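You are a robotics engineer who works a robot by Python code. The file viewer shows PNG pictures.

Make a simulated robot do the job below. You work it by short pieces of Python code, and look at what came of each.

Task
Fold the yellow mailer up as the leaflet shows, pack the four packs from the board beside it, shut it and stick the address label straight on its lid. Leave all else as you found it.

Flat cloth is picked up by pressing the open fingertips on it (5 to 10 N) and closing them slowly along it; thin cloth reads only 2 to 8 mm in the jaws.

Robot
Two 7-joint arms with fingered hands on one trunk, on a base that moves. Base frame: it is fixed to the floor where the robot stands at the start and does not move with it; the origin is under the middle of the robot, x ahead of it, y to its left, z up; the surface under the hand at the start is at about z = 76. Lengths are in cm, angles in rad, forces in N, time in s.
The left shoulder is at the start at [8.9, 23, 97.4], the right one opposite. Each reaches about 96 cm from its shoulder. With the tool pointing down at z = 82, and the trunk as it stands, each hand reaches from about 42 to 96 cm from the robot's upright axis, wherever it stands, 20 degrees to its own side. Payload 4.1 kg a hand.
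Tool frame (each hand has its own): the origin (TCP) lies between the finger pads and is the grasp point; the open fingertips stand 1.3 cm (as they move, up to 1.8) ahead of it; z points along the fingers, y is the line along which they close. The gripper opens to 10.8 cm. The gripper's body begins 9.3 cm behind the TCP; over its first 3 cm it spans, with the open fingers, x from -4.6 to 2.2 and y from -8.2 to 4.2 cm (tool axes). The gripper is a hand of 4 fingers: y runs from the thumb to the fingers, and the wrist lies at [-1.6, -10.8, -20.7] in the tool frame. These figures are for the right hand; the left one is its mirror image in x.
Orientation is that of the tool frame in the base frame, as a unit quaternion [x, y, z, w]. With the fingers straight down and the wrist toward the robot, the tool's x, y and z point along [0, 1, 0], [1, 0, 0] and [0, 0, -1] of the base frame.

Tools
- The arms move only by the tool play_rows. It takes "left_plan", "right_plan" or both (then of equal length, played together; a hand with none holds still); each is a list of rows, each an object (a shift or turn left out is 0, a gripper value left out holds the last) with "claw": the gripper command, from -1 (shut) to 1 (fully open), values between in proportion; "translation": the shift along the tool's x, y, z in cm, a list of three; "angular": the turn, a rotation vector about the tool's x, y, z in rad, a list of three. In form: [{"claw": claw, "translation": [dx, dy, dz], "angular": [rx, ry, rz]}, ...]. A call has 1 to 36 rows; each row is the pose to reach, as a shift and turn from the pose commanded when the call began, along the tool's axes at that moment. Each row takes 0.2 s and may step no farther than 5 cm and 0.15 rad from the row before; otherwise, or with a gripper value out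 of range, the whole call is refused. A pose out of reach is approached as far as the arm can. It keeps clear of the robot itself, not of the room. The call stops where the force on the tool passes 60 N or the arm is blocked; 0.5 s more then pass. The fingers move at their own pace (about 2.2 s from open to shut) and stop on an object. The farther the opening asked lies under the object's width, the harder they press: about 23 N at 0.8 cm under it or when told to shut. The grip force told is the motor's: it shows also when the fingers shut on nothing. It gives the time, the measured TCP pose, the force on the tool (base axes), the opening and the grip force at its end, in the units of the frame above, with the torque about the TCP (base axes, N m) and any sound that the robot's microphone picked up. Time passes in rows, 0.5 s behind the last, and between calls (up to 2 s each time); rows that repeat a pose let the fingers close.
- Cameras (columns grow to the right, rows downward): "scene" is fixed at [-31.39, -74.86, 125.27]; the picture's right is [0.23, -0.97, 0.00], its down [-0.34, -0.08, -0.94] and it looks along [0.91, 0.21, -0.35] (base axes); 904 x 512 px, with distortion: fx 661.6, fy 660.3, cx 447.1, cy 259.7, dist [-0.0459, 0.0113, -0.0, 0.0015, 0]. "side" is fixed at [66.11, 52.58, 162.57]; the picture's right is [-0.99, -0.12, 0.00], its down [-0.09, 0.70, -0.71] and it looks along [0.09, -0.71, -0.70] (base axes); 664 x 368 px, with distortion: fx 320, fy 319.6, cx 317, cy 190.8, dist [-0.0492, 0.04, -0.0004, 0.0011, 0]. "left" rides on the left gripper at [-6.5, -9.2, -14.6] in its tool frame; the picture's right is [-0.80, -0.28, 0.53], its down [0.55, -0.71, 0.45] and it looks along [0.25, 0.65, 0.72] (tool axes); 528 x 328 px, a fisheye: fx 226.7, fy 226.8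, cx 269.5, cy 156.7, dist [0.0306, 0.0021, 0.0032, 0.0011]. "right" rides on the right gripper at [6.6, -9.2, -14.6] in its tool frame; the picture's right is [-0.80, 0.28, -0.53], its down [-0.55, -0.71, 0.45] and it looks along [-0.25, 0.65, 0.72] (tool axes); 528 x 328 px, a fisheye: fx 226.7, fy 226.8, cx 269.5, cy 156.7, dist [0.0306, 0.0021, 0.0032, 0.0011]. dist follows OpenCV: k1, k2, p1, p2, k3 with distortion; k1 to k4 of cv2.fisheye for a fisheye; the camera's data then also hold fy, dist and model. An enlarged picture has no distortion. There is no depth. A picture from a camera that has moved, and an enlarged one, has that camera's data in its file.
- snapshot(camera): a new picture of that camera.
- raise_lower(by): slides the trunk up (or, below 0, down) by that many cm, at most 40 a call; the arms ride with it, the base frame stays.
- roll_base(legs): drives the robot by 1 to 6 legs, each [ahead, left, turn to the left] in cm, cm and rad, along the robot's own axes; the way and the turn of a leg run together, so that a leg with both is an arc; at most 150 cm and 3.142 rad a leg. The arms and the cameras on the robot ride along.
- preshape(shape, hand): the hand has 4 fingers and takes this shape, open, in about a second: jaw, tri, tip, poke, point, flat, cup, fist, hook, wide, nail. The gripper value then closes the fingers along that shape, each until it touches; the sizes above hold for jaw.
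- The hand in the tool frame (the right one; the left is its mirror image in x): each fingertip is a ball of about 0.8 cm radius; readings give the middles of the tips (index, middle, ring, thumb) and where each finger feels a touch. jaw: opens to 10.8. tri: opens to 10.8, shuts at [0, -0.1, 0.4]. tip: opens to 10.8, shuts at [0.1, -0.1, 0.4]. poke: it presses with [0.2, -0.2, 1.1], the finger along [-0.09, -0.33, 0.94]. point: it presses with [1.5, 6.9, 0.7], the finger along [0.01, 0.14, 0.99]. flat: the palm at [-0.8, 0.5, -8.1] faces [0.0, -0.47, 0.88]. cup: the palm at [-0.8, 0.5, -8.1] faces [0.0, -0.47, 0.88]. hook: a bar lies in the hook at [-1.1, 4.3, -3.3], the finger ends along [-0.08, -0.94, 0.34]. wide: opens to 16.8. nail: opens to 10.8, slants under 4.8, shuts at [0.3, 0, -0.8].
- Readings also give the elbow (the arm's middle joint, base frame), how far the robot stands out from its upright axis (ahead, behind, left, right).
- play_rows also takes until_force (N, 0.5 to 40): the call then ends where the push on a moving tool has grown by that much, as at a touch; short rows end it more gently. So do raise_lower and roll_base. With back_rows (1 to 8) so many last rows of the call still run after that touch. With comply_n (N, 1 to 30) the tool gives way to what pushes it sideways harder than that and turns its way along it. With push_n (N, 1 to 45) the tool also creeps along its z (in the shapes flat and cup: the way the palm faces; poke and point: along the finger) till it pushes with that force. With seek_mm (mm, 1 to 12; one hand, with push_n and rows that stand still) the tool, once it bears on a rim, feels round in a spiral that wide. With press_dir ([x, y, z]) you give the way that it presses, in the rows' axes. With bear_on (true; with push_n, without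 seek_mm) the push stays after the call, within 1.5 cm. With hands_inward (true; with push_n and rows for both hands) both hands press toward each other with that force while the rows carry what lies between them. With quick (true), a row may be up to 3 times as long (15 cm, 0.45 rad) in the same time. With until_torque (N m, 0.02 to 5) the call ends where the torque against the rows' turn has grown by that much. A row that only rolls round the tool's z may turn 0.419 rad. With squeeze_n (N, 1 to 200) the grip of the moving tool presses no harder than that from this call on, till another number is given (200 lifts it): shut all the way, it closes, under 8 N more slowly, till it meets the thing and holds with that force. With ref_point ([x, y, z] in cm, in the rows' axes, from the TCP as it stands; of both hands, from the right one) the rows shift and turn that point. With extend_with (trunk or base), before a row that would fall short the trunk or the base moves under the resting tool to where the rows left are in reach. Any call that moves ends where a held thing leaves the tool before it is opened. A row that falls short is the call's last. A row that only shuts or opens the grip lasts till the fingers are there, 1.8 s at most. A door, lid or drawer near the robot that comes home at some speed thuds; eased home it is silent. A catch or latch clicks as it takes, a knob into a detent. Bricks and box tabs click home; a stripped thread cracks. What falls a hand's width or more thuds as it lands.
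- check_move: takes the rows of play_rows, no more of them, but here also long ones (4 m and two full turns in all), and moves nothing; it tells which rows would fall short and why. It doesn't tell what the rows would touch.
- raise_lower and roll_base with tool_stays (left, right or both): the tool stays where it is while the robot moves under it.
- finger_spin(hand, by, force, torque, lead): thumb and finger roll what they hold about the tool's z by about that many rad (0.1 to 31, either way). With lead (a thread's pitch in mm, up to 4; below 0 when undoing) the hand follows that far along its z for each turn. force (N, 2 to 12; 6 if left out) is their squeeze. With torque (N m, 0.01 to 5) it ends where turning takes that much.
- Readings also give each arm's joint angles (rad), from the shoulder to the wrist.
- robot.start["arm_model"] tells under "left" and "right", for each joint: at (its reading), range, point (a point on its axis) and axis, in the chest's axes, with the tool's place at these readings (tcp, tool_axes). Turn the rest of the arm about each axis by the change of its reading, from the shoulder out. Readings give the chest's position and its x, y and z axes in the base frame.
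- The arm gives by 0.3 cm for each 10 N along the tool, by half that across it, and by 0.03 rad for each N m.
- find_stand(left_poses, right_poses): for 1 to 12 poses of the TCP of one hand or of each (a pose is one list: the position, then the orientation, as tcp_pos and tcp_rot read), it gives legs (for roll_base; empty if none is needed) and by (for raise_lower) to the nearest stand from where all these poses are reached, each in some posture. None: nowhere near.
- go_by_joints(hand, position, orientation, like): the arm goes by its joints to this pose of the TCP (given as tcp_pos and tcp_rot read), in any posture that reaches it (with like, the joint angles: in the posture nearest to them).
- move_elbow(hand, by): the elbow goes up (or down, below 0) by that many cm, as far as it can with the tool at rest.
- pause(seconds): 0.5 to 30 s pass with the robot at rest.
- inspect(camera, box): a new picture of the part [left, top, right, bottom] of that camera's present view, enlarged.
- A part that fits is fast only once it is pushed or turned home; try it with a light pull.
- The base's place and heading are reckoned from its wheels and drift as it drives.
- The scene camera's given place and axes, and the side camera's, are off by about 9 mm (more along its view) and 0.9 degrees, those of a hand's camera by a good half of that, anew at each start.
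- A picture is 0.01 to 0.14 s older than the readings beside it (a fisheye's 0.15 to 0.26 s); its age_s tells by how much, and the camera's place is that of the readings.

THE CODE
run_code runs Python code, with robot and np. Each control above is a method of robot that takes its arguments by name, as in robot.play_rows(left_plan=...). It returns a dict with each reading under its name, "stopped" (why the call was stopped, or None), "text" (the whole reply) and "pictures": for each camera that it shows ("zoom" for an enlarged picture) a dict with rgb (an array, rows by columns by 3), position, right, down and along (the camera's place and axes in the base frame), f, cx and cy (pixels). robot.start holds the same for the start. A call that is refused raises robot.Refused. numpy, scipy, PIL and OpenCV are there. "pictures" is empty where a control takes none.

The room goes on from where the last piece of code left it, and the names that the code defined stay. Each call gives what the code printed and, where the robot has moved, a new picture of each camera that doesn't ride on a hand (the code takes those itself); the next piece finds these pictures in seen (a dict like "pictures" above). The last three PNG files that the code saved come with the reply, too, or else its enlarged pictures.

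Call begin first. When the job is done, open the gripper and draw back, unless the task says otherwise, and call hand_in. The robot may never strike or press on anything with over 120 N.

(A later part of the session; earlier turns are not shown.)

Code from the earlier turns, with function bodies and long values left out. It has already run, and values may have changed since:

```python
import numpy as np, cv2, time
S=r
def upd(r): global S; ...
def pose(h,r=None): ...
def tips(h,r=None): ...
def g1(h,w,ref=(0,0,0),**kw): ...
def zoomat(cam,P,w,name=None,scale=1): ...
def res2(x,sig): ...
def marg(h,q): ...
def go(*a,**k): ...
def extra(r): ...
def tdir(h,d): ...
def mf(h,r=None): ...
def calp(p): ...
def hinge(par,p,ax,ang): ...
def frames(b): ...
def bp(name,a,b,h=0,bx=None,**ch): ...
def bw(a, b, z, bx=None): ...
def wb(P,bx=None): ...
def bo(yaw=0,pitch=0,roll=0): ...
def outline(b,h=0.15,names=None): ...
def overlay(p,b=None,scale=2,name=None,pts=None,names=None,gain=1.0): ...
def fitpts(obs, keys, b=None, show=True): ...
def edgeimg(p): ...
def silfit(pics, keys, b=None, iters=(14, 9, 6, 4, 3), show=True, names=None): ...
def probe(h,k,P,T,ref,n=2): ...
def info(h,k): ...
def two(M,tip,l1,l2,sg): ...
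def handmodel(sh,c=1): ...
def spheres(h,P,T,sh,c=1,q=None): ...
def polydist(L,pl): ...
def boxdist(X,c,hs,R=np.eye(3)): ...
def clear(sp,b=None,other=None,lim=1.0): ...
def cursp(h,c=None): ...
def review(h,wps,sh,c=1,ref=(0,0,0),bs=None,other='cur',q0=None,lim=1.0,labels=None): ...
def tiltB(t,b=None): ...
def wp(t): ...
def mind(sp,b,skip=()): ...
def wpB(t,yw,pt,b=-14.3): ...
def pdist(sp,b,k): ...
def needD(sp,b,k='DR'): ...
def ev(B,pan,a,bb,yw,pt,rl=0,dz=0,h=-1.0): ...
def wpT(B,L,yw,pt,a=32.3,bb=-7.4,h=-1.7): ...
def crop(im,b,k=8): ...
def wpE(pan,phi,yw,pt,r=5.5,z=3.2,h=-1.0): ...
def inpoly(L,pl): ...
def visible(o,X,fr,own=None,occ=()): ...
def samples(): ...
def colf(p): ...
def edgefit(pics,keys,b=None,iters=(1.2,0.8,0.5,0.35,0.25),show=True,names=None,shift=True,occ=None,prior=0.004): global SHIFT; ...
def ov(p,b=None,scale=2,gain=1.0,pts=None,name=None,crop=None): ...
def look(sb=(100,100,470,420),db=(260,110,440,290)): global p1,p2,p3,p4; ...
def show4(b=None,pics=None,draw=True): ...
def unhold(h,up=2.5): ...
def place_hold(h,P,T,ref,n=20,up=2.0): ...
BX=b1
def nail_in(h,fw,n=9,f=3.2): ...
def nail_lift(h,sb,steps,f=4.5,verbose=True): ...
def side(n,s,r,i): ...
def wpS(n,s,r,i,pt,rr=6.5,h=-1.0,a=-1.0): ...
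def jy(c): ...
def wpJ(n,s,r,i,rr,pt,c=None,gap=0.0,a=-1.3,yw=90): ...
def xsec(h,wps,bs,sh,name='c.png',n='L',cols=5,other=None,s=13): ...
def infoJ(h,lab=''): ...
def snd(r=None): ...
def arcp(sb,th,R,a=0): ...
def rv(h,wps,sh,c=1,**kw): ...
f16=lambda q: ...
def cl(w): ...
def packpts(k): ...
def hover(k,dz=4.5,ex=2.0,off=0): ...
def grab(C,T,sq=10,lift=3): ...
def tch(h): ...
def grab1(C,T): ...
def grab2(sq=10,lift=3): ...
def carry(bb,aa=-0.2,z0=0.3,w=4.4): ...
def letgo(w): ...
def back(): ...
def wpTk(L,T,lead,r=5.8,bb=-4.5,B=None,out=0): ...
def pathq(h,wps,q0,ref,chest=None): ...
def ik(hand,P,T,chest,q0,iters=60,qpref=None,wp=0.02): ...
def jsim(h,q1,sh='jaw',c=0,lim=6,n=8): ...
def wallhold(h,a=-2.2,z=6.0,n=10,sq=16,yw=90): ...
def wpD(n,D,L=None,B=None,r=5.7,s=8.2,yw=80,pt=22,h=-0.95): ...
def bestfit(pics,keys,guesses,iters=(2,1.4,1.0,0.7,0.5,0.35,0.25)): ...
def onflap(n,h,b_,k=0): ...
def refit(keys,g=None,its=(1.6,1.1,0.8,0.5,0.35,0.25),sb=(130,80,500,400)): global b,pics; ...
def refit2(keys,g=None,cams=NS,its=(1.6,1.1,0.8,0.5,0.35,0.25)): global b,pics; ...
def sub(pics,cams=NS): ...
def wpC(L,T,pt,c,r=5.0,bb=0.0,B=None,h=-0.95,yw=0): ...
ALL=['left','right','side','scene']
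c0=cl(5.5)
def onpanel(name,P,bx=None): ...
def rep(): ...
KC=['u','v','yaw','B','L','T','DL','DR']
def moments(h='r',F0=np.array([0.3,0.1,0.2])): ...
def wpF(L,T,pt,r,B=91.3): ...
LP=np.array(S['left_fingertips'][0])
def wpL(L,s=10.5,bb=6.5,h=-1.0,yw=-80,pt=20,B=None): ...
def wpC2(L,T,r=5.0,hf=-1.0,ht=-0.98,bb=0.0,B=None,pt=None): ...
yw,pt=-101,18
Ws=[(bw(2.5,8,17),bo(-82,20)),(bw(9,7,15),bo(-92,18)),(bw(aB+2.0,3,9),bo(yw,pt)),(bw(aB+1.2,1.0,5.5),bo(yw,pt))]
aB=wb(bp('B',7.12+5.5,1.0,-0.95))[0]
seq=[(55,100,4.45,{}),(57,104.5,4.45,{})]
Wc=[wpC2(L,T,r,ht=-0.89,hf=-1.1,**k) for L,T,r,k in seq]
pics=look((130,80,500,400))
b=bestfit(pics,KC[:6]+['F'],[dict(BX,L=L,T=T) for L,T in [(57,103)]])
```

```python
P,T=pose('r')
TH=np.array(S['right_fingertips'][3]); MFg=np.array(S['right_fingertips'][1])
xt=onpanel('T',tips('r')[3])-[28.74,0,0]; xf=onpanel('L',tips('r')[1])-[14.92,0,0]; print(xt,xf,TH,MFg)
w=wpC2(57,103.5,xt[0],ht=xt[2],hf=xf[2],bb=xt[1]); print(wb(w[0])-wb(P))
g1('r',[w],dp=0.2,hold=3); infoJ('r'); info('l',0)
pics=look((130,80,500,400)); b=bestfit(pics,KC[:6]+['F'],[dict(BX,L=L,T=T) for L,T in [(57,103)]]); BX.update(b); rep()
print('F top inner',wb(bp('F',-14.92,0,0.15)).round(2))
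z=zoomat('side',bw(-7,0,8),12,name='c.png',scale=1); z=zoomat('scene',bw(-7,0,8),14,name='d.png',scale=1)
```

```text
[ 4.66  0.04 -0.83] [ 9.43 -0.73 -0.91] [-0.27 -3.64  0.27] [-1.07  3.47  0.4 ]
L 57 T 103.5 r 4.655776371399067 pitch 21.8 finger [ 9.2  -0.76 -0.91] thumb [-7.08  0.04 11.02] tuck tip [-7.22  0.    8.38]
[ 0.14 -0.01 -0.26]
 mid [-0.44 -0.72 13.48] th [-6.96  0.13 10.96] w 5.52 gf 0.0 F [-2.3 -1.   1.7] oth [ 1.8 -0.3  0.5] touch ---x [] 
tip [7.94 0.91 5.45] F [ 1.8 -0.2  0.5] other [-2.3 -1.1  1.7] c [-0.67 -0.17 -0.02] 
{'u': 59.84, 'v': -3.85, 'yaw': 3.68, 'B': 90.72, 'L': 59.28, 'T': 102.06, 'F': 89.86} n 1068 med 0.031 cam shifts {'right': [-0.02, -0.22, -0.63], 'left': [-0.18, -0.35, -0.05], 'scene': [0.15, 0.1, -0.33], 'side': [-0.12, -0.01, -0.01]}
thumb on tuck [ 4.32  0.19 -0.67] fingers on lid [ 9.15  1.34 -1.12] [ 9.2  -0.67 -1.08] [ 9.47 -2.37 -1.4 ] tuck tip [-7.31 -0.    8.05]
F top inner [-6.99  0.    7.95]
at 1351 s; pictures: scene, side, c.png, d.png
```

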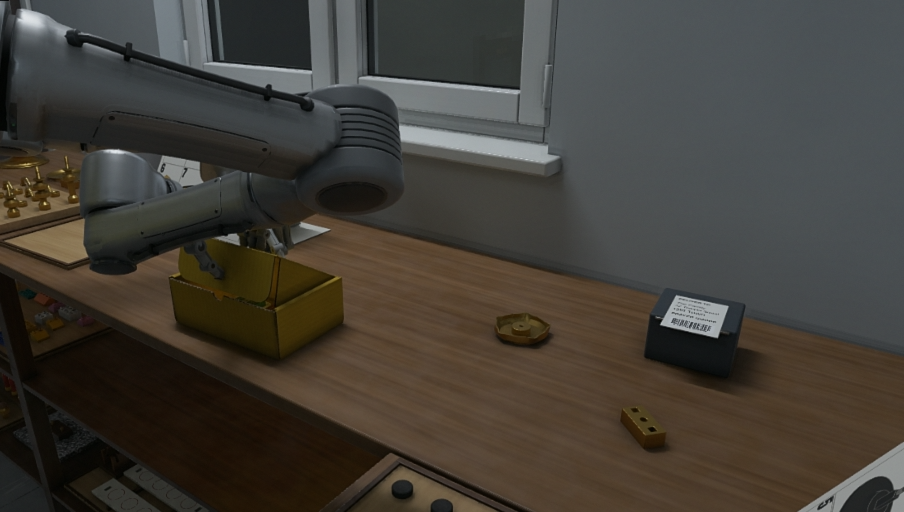

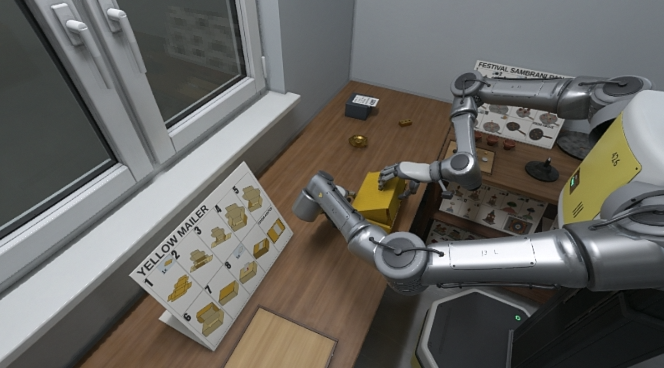

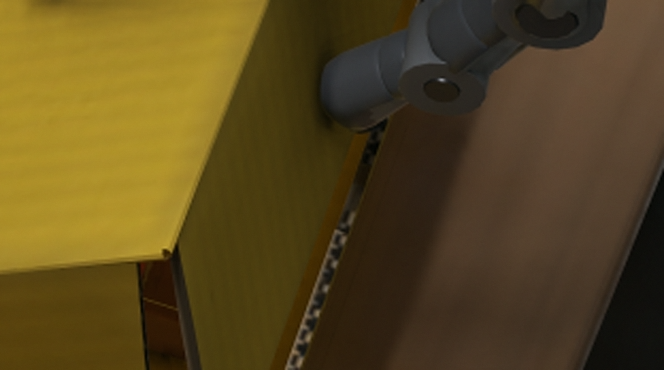

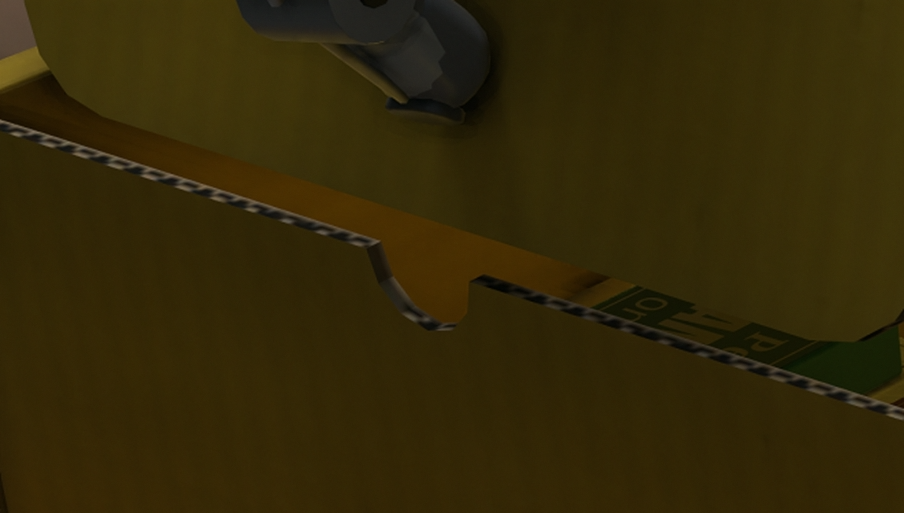

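```python
from scipy.spatial.transform import Rotation as Rot
def about(P,T,deg,shift=(0,0,0),rot=1.0):
    H=bp('L',14.92,0,0); ax=bw(0,1,0)-bw(0,0,0)
    R=Rot.from_rotvec(-np.radians(deg)*ax).as_matrix()
    return (H+R@(P-H)+(bw(*shift)-bw(0,0,0)),R@T)
P,T=pose('r')
Wc=[about(P,T,d)+(c0,) for d in (2,4,6.5)]; print(wb(Wc[-1][0]+Wc[-1][1]@TH))
g1('r',Wc,dp=0.3,hold=2,until_force=4); infoJ('r'); info('l',0); print(S['stopped'])
pics=look((130,80,500,400)); b=bestfit(pics,KC[:6],[dict(BX,L=L,T=T,F=88,B=91) for L,T in [(64,103)]]); BX.update(b); rep()
z=zoomat('side',bw(-7,4,8),12,name='c.png',scale=1); z=zoomat('scene',bw(-7,0,8),22,name='d.png',scale=1)
```

```text
[-7.29  0.17  9.34]
 mid [-0.93 -0.76 12.65] th [-7.1   0.08  9.38] w 5.53 gf 0.0 F [-2.6 -0.2  0.9] oth [ 2.3  0.8 -0.5] touch ---x [] 
tip [7.88 0.9  5.59] F [ 2.3  0.9 -0.5] other [-2.6 -0.4  0.9] c [-0.63 -0.23 -0.11] 
None
{'u': 59.94, 'v': -3.92, 'yaw': 3.65, 'B': 92.02, 'L': 64.29, 'T': 103.21} n 991 med 0.038 cam shifts {'right': [0.19, -0.32, -0.43], 'left': [-0.2, -0.27, 0.0], 'scene': [0.24, 0.03, -0.35], 'side': [-0.24, 0.07, 0.08]}
thumb on tuck [ 4.3   0.16 -0.62] fingers on lid [ 9.05  1.33 -1.18] [ 9.1  -0.68 -1.15] [ 9.37 -2.38 -1.47] tuck tip [-7.27 -0.    6.44]
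at 1353 s; pictures: scene, side, c.png, d.png
```

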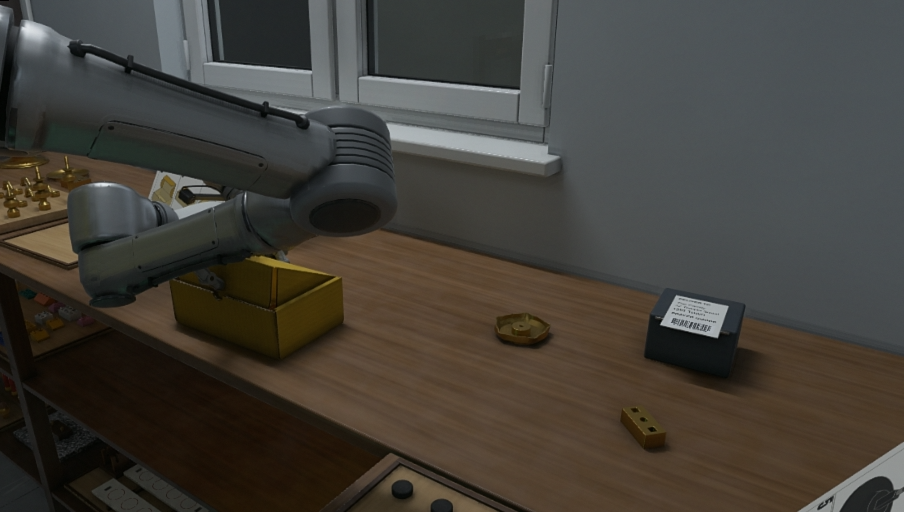

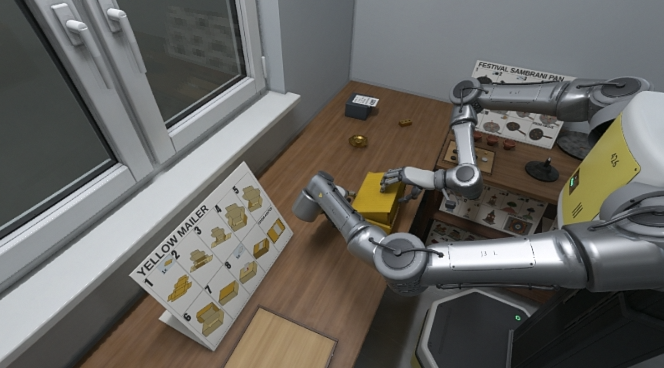

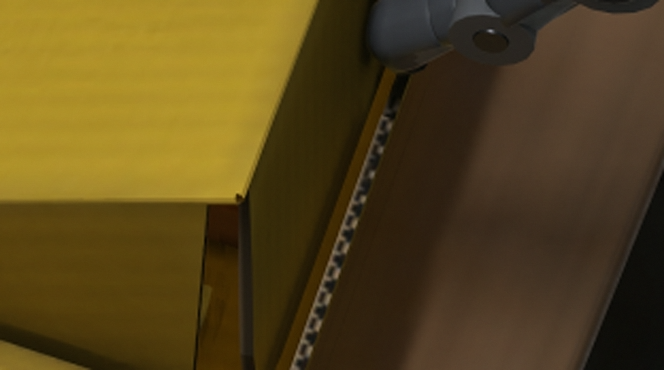

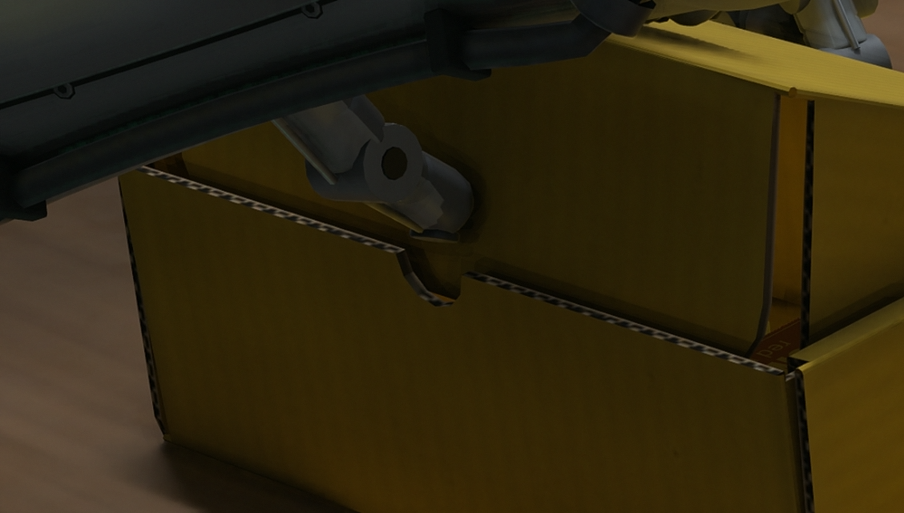

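```python
BX['L']+=BX['B']-91.3; BX['B']=91.3
xf=onpanel('L',tips('r')[1])-[14.92,0,0]; print(xf, BX['L'])
def wpLR(L,s,pt,h=-0.95): return (bp('L',14.92+s,xf[1],h,L=L),bo(0,pt),c0)
seq=[(65.5,9.6,27),(66,10.5,24),(67,11.2,21),(72,11.3,18),(80,11.3,15)]
Wc=[wpLR(*s) for s in seq]
assert rv('r',Wc,'jaw',c0,ref=MFg,bs=[dict(BX,L=s[0],T=102-(s[0]-65)*0.4) for s in seq],lim=1.6)
g1('r',Wc,MFg,dp=0.4,hold=3,until_force=8); infoJ('r'); info('l',0); print(S['stopped']); snd()
pics=look((130,80,500,400)); b=bestfit(pics,KC[:5],[dict(BX,L=80,T=97,F=88,B=91)]); BX.update(b); rep(); moments(F0=np.zeros(3)); show4(BX,pics)
z=zoomat('side',bw(-7,4,8),14,name='c.png',scale=1)
```

```text
[ 9.19 -0.68 -1.11] 65.0081052879569
0 ok m0.32 j4 q6 -1.7 ez104 F:th3 1.1 | L:idx3 0.0,mid3 0.0 | T:th3 0.2
1 ok m0.29 j4 q6 -1.7 ez100 L:mid3 0.0,idx3 0.0 | T:th3 1.3
2 ok m0.26 j4 q6 -1.7 ez98 L:idx3 0.0,mid3 0.0
3 ok m0.27 j4 q6 -1.7 ez95 L:idx3 0.0,mid3 0.0
4 ok m0.28 j4 q6 -1.7 ez93 L:idx3 0.0,mid3 0.0
 mid [-3.95 -0.7  10.61] th [-10.72   0.13   8.84] w 5.52 gf 0.1 F [1.4 0.2 1.7] oth [-0.3  0.  -0.5] touch -x-- [] 
tip [7.87 0.93 5.6 ] F [-0.3 -0.  -0.5] other [1.4 0.3 1.7] c None 
None
{'u': 58.93, 'v': -4.06, 'yaw': 3.57, 'B': 92.18, 'L': 78.36} n 1100 med 0.030 cam shifts {'right': [0.36, -0.31, -0.47], 'left': [0.26, -0.07, 0.05], 'scene': [0.45, 0.01, -0.3], 'side': [-0.55, 0.05, 0.07]}
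thumb on tuck [ 1.5   0.19 -2.83] fingers on lid [10.07  1.27 -1.08] [10.07 -0.63 -1.02] [10.16 -2.33 -1.43] tuck tip [-7.27  0.    3.02]
finger 1 onT [ 0.28 -0.51  4.02] onL [ 9.8  -0.51 -0.21] F [-1.42 -0.33 -1.69] M_T -0.074 M_L 0.189
torque(base) [-0.04 -0.06  0.01] F [-1.42 -0.33 -1.69]
at 1357 s; pictures: scene, side, a.png, b.png, c.png
```

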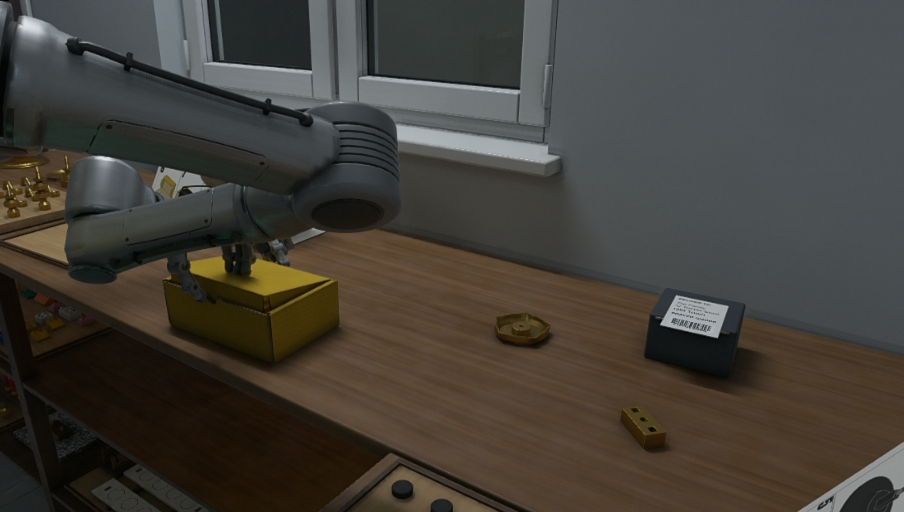

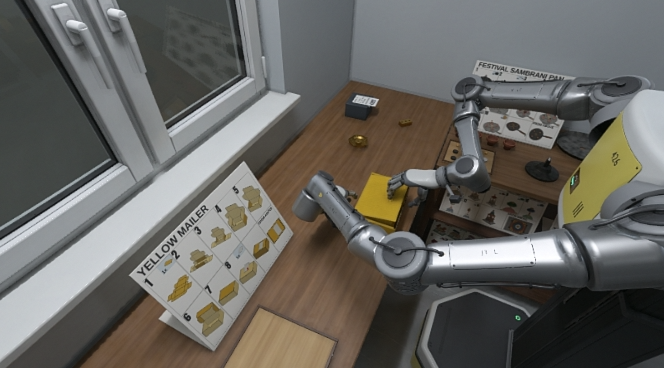

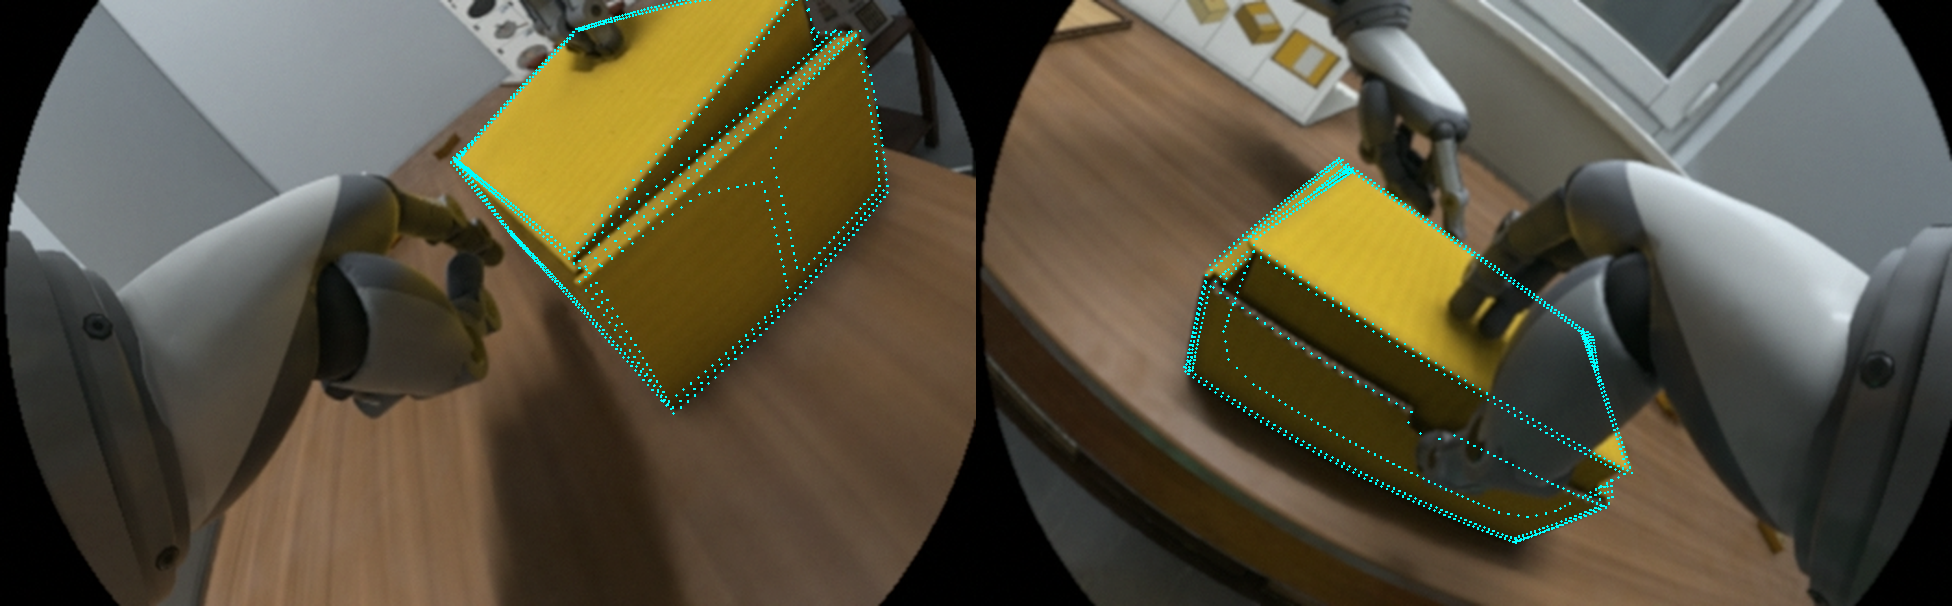

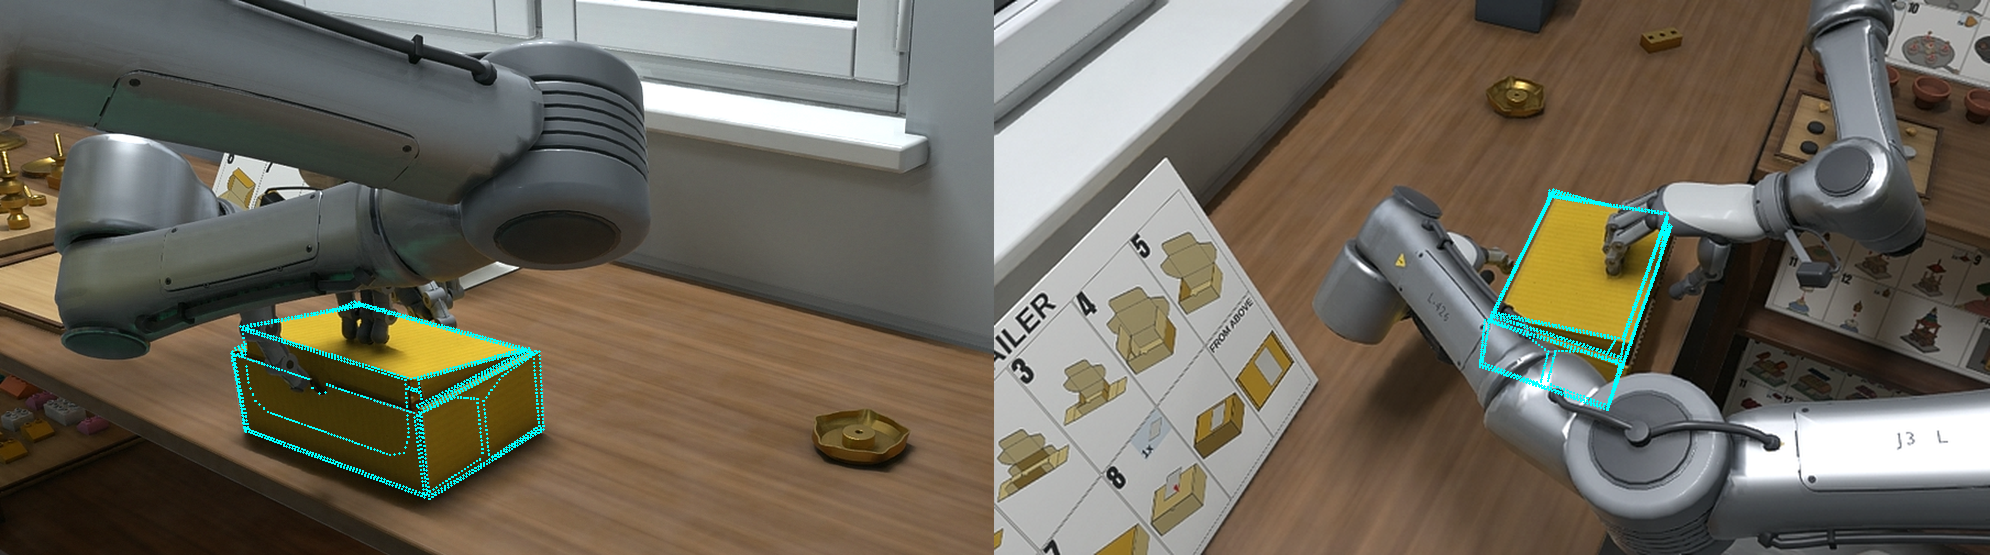

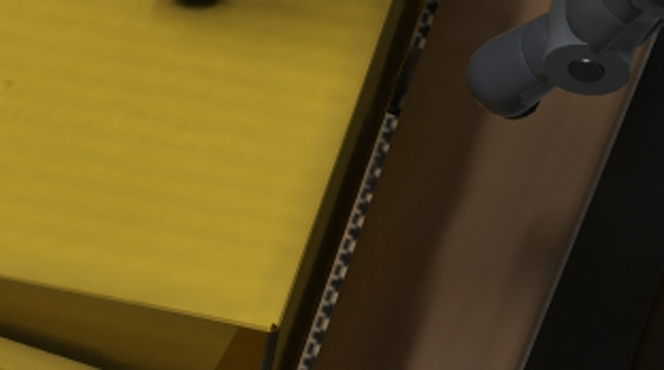

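```python
P,T=pose('r'); print(wb(tips('r')[1]))
g1('r',[(P+(bw(-0.05,0,-1.55)-bw(0,0,0)),T,c0)],dp=0.2,hold=3,until_force=6); infoJ('r'); print(S['stopped']); snd()
g1('r',[(P+(bw(-0.05,0,-2.05)-bw(0,0,0)),T,c0)],dp=0.1,hold=3,until_force=5); infoJ('r'); print(S['stopped']); snd()
pics=look((130,80,500,400)); b=bestfit(pics,KC[:5],[dict(BX,L=89,T=90,F=87,B=91)]); BX.update(b); rep(); moments(F0=np.zeros(3)); show4(BX,pics,draw=False)
z=zoomat('side',bw(-4,4,8),22,name='c.png',scale=1)
```

```text
[-2.94 -0.63 10.61]
 mid [-2.99 -0.64  9.01] th [-9.75  0.19  7.23] w 5.52 gf 0.1 F [-0.2 -0.2  1.2] oth [ 0.1 -0.1  0.2] touch -x-- [] 
None
 mid [-3.   -0.32  8.52] th [-9.93  0.28  6.75] w 5.58 gf 0.1 F [ 0.1 -0.2  1.3] oth [-0.  -0.2  0.1] touch -x-- [] 
None
{'u': 58.58, 'v': -3.82, 'yaw': 3.66, 'B': 94.08, 'L': 88.18} n 1173 med 0.037 cam shifts {'right': [0.09, -0.06, -0.51], 'left': [-0.07, 0.27, 0.22], 'scene': [0.21, 0.38, -0.42], 'side': [-0.21, -0.41, 0.18]}
thumb on tuck [ 0.54  0.04 -2.37] fingers on lid [ 9.35  1.1  -0.98] [ 9.2  -0.58 -0.96] [ 9.36 -2.5  -1.33] tuck tip [-7.11  0.    0.18]
finger 1 onT [-0.04 -0.9   4.67] onL [ 9.15 -0.9  -0.04] F [-0.1   0.22 -1.27] M_T -0.059 M_L 0.116
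torque(base) [-0.06 -0.07  0.  ] F [-0.1   0.22 -1.27]
at 1362 s; pictures: scene, side, a.png, b.png, c.png
```

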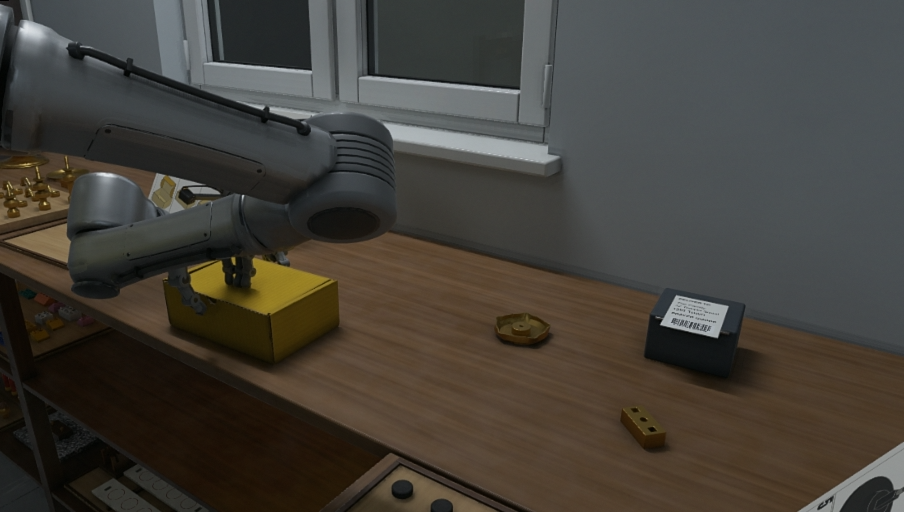

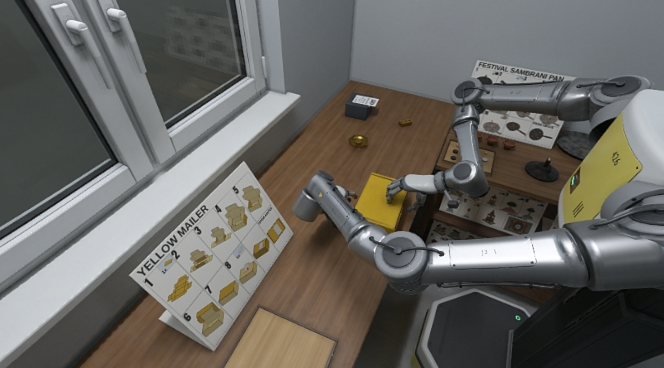

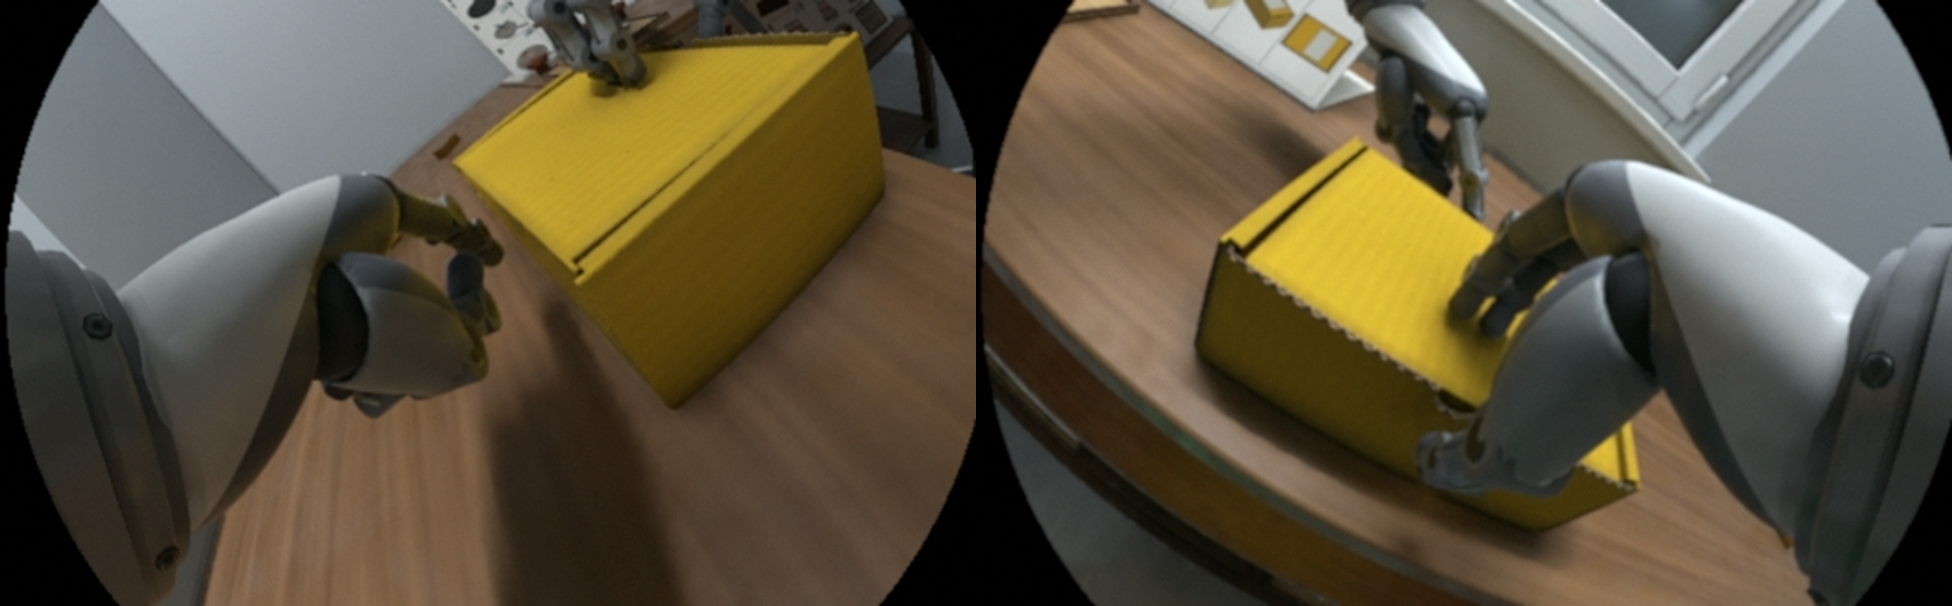

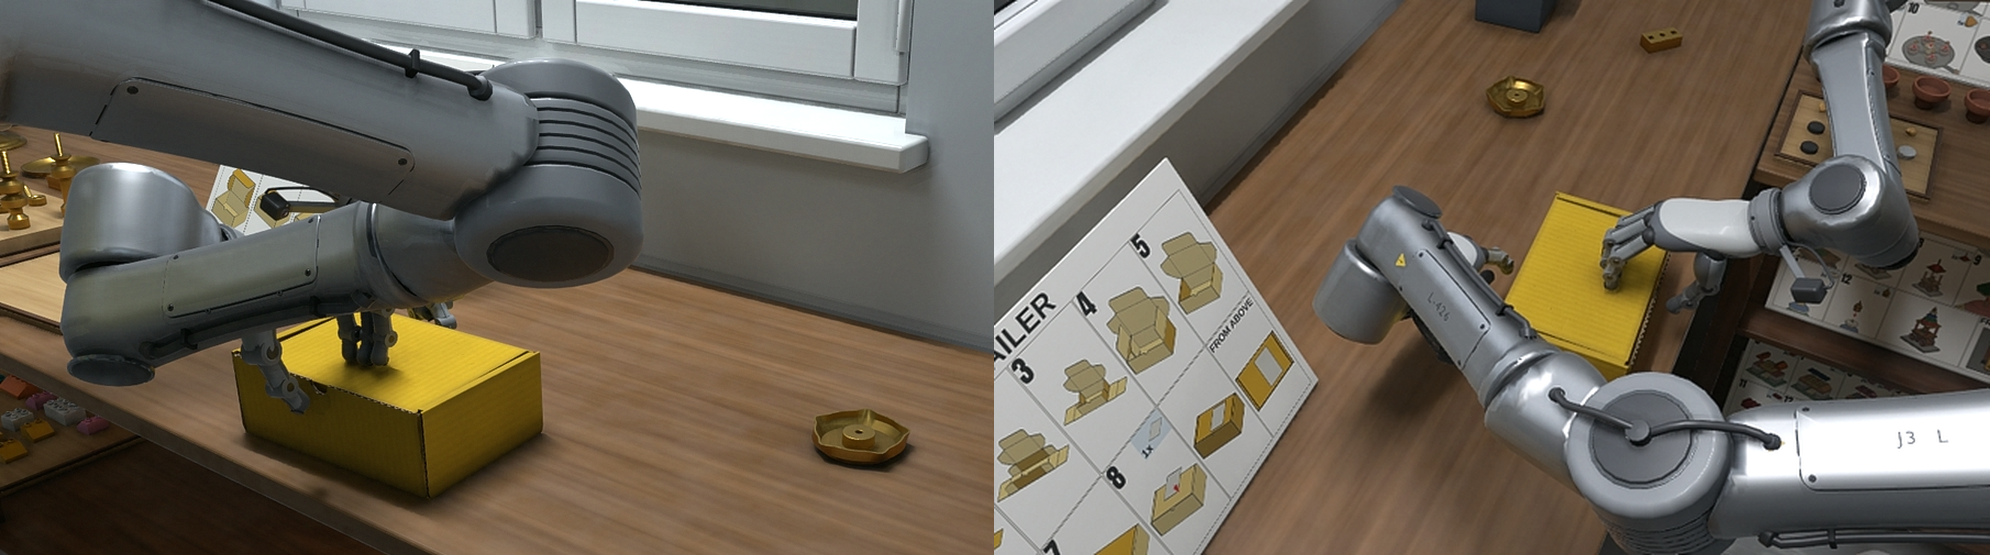

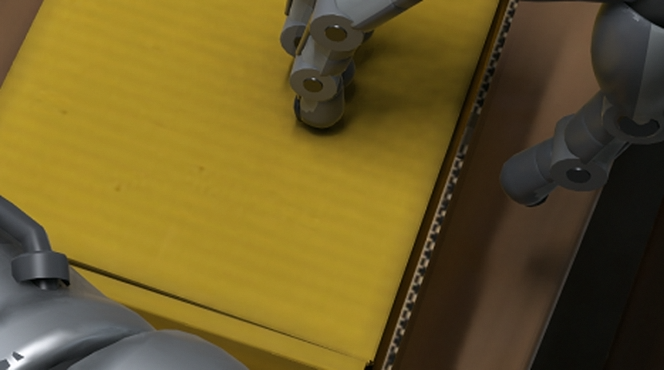

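```python
P,T=pose('r')
g1('r',[(P+[0,0,-0.6],T,c0)],dp=0.1,hold=1,until_force=3); infoJ('r'); print(S['stopped']); snd()
upd(robot.pause(seconds=3)); infoJ('r'); snd()
P,T=pose('r')
for dz in (0.3,0.6,0.9,1.3,2.0):
    g1('r',[(P+[0,0,dz],T,c0)],dp=0.15,hold=3); infoJ('r')
pics=look((130,80,500,400)); b=bestfit(pics,KC[:5]+['F'],[dict(BX,L=L,T=90,F=86,B=91) for L in (89,84)]); BX.update(b); rep(); show4(BX,pics,draw=False)
z=zoomat('scene',bw(-4,-4,6),28,name='c.png',scale=1)
```

```text
mid [-2.7  -0.63  8.62] th [-9.38 -0.03  6.85] w 5.47 gf 0.0 F [0.  0.  0.8] oth [1.2 0.1 0.5] touch -x-- [] stopped in row 4 (right hand): the force on the tool changed by as much as was asked; the commanded pose now lies on the row's line, as far along as the tool got
stopped in row 4 (right hand): the force on the tool changed by as much as was asked; the commanded pose now lies on the row's line, as far along as the tool got
 mid [-2.62 -0.75  8.62] th [-9.41  0.01  6.82] w 5.6 gf 0.1 F [-0.2  0.   0.6] oth [0.2 0.  0. ] touch None [] 
 mid [-2.63 -0.7   8.89] th [-9.43  0.05  7.09] w 5.6 gf 0.2 F [-0.1 -0.1  0.3] oth [-0.  -0.  -0.3] touch None [] 
 mid [-2.61 -0.61  9.33] th [-9.4   0.15  7.53] w 5.6 gf 0.0 F [-0.3  0.3  0.2] oth [ 0.  -0.2 -0.1] touch None [] 
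 mid [-2.63 -0.86  9.46] th [-9.43 -0.1   7.66] w 5.6 gf 0.0 F [-0.1 -0.1 -0.5] oth [-0.7 -0.2  0. ] touch None [] 
 mid [-2.76 -0.82  9.99] th [-9.56 -0.06  8.19] w 5.6 gf 0.0 F [-0.2 -0.  -0.1] oth [ 0.4  0.1 -0. ] touch None [] 
 mid [-2.42 -0.83 10.35] th [-9.21 -0.07  8.55] w 5.6 gf 0.0 F [-0.1 -0.4  0. ] oth [-0.2  0.2 -0.1] touch None [] 
{'u': 58.63, 'v': -3.8, 'yaw': 3.65, 'B': 94.26, 'L': 87.96, 'F': 86.71} n 1233 med 0.038 cam shifts {'right': [0.13, -0.08, -0.42], 'left': [-0.03, 0.29, 0.22], 'scene': [0.19, 0.37, -0.36], 'side': [-0.2, -0.4, 0.15]}
{'u': 58.64, 'v': -3.78, 'yaw': 3.68, 'B': 94.29, 'L': 87.11, 'F': 86.66} n 1264 med 0.040 cam shifts {'right': [0.14, -0.06, -0.42], 'left': [-0.03, 0.24, 0.1], 'scene': [0.18, 0.37, -0.34], 'side': [-0.2, -0.39, 0.14]}
thumb on tuck [-1.23 -0.09 -1.94] fingers on lid [ 8.93  0.99 -2.79] [ 8.9  -0.85 -2.77] [ 8.93 -2.61 -3.15] tuck tip [-7.14 -0.    0.18]
at 1373 s; pictures: scene, side, a.png, b.png, c.png
```

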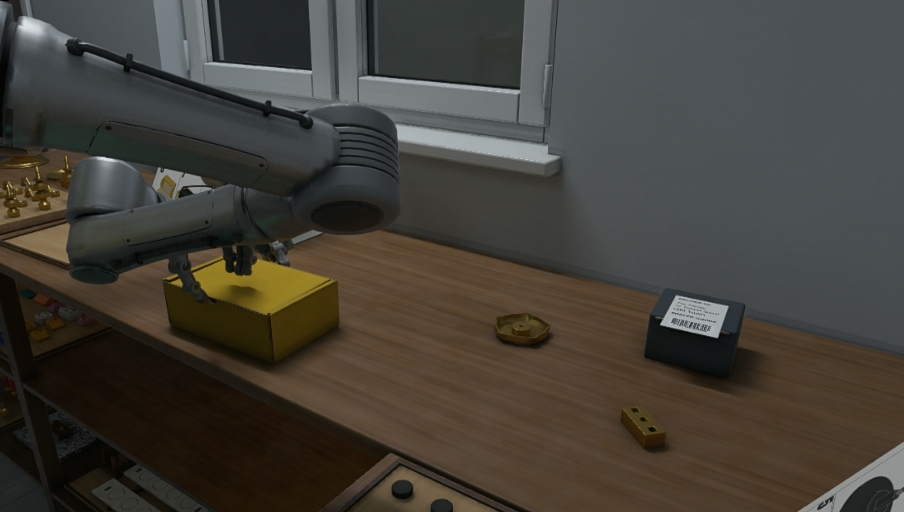

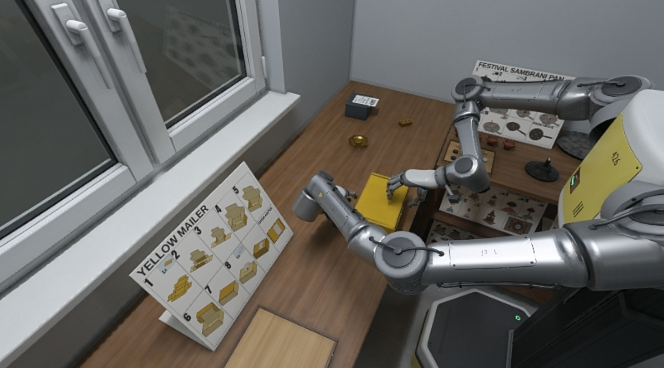

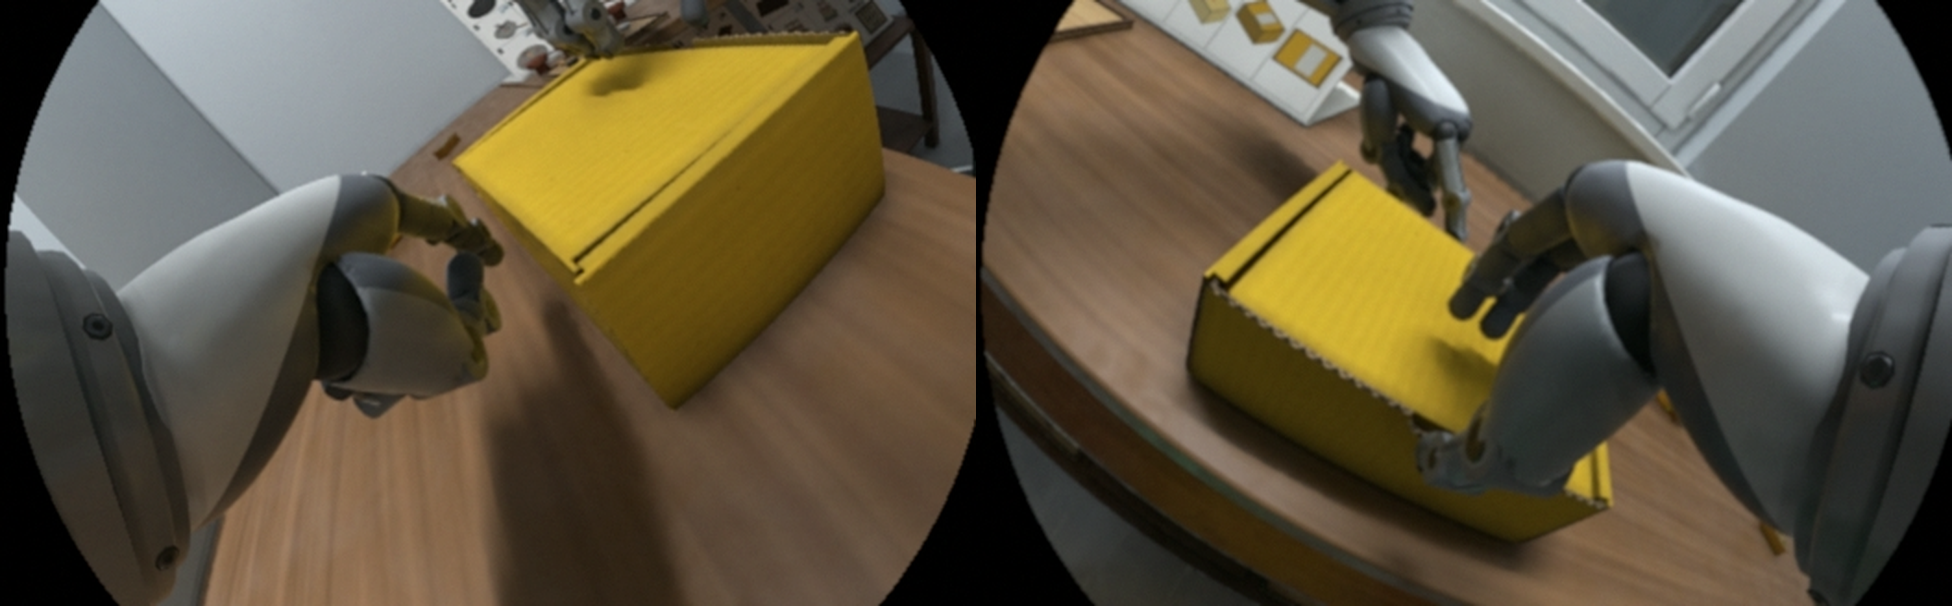

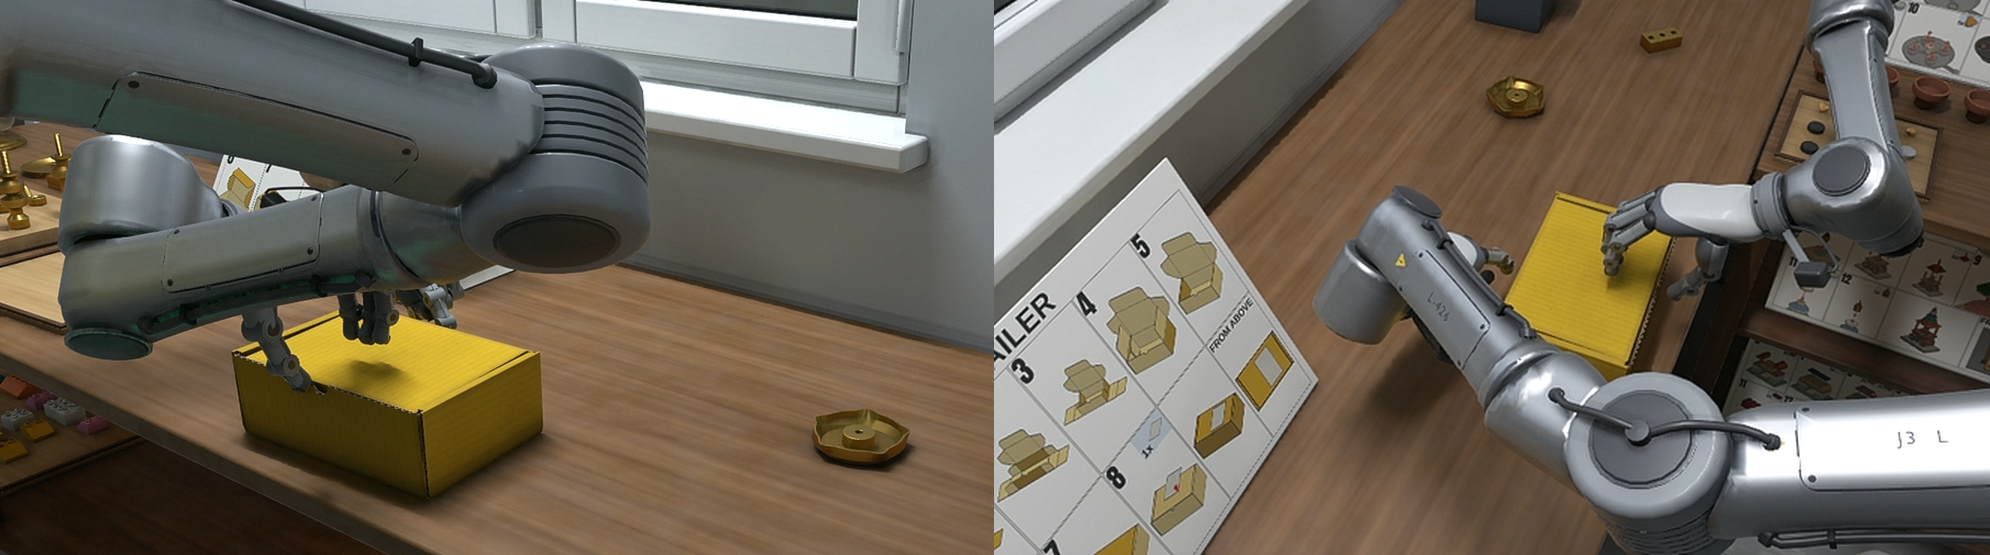

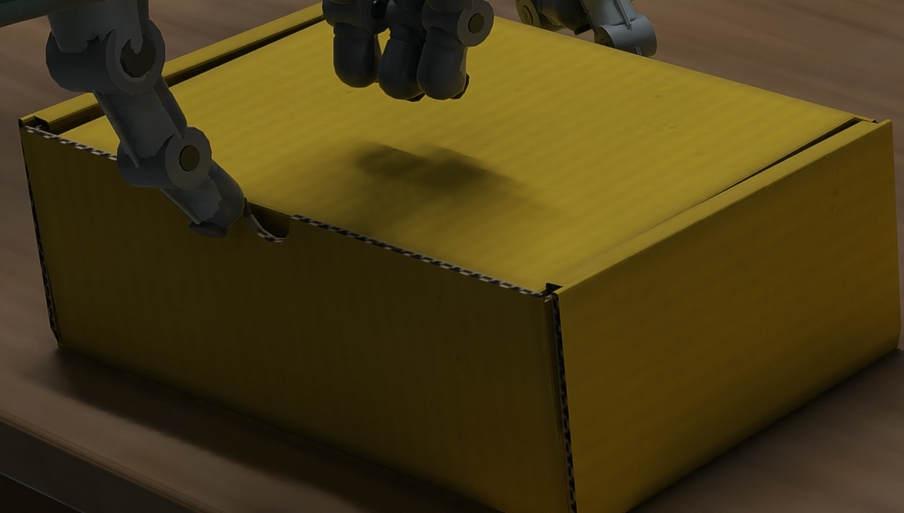

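```python
BX.update(B=91.5,L=90.5,u=58.55)
Tt=bo(0,27); TH=np.array(S['right_fingertips'][3])
print(wb(tips('l')[0]))
Wc=[(bw(-9.6,-2.2,8.5),bo(0,20),c0),(bw(-9.4,-2.2,6.4),Tt,c0)]
assert rv('r',Wc,'jaw',c0,ref=TH,lim=1.6)
g1('r',Wc,TH,dp=1.0,hold=1)
g1('l',(bw(8.0,-1.2,5.5),bo(-101,18)),LP,dp=0.5,hold=1); info('l',0)
g1('r',[(bw(-7.4,-2.2,6.4),Tt,c0)],TH,dp=0.15,hold=1,until_force=3); infoJ('r'); info('l',0); print(S['stopped']); snd()
z=zoomat('side',bw(-4,4,8),22,name='c.png',scale=1)
```

```text
[9.26 0.72 5.6 ]
0 ok m0.23 j4 q6 -1.7 ez104 F:th3 1.2
1 ok m0.33 j4 q6 -1.6 ez98 F:th3 0.9 | L:idx3 1.0,mid3 1.0 | T:th3 1.5
tip [ 8.   -1.38  5.29] F [-0.1 -0.8  0.5] other [ 0.4  0.9 -0.4] c None 
 mid [-1.41 -2.89  9.72] th [-7.73 -2.31  6.46] w 5.67 gf 0.0 F [-1.6 -0.6  1. ] oth [ 2.4  1.  -0.6] touch ---x [] stopped in row 15 (right hand): the force on the tool changed by as much as was asked; the commanded pose now lies on the row's line, as far along as the tool got
tip [ 8.19 -1.32  5.35] F [ 2.3  1.2 -0.6] other [-1.6 -0.7  1. ] c [-0.77 -0.13 -0.02] stopped in row 15 (right hand): the force on the tool changed by as much as was asked; the commanded pose now lies on the row's line, as far along as the tool got
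stopped in row 15 (right hand): the force on the tool changed by as much as was asked; the commanded pose now lies on the row's line, as far along as the tool got
at 1379 s; pictures: scene, side, c.png
```

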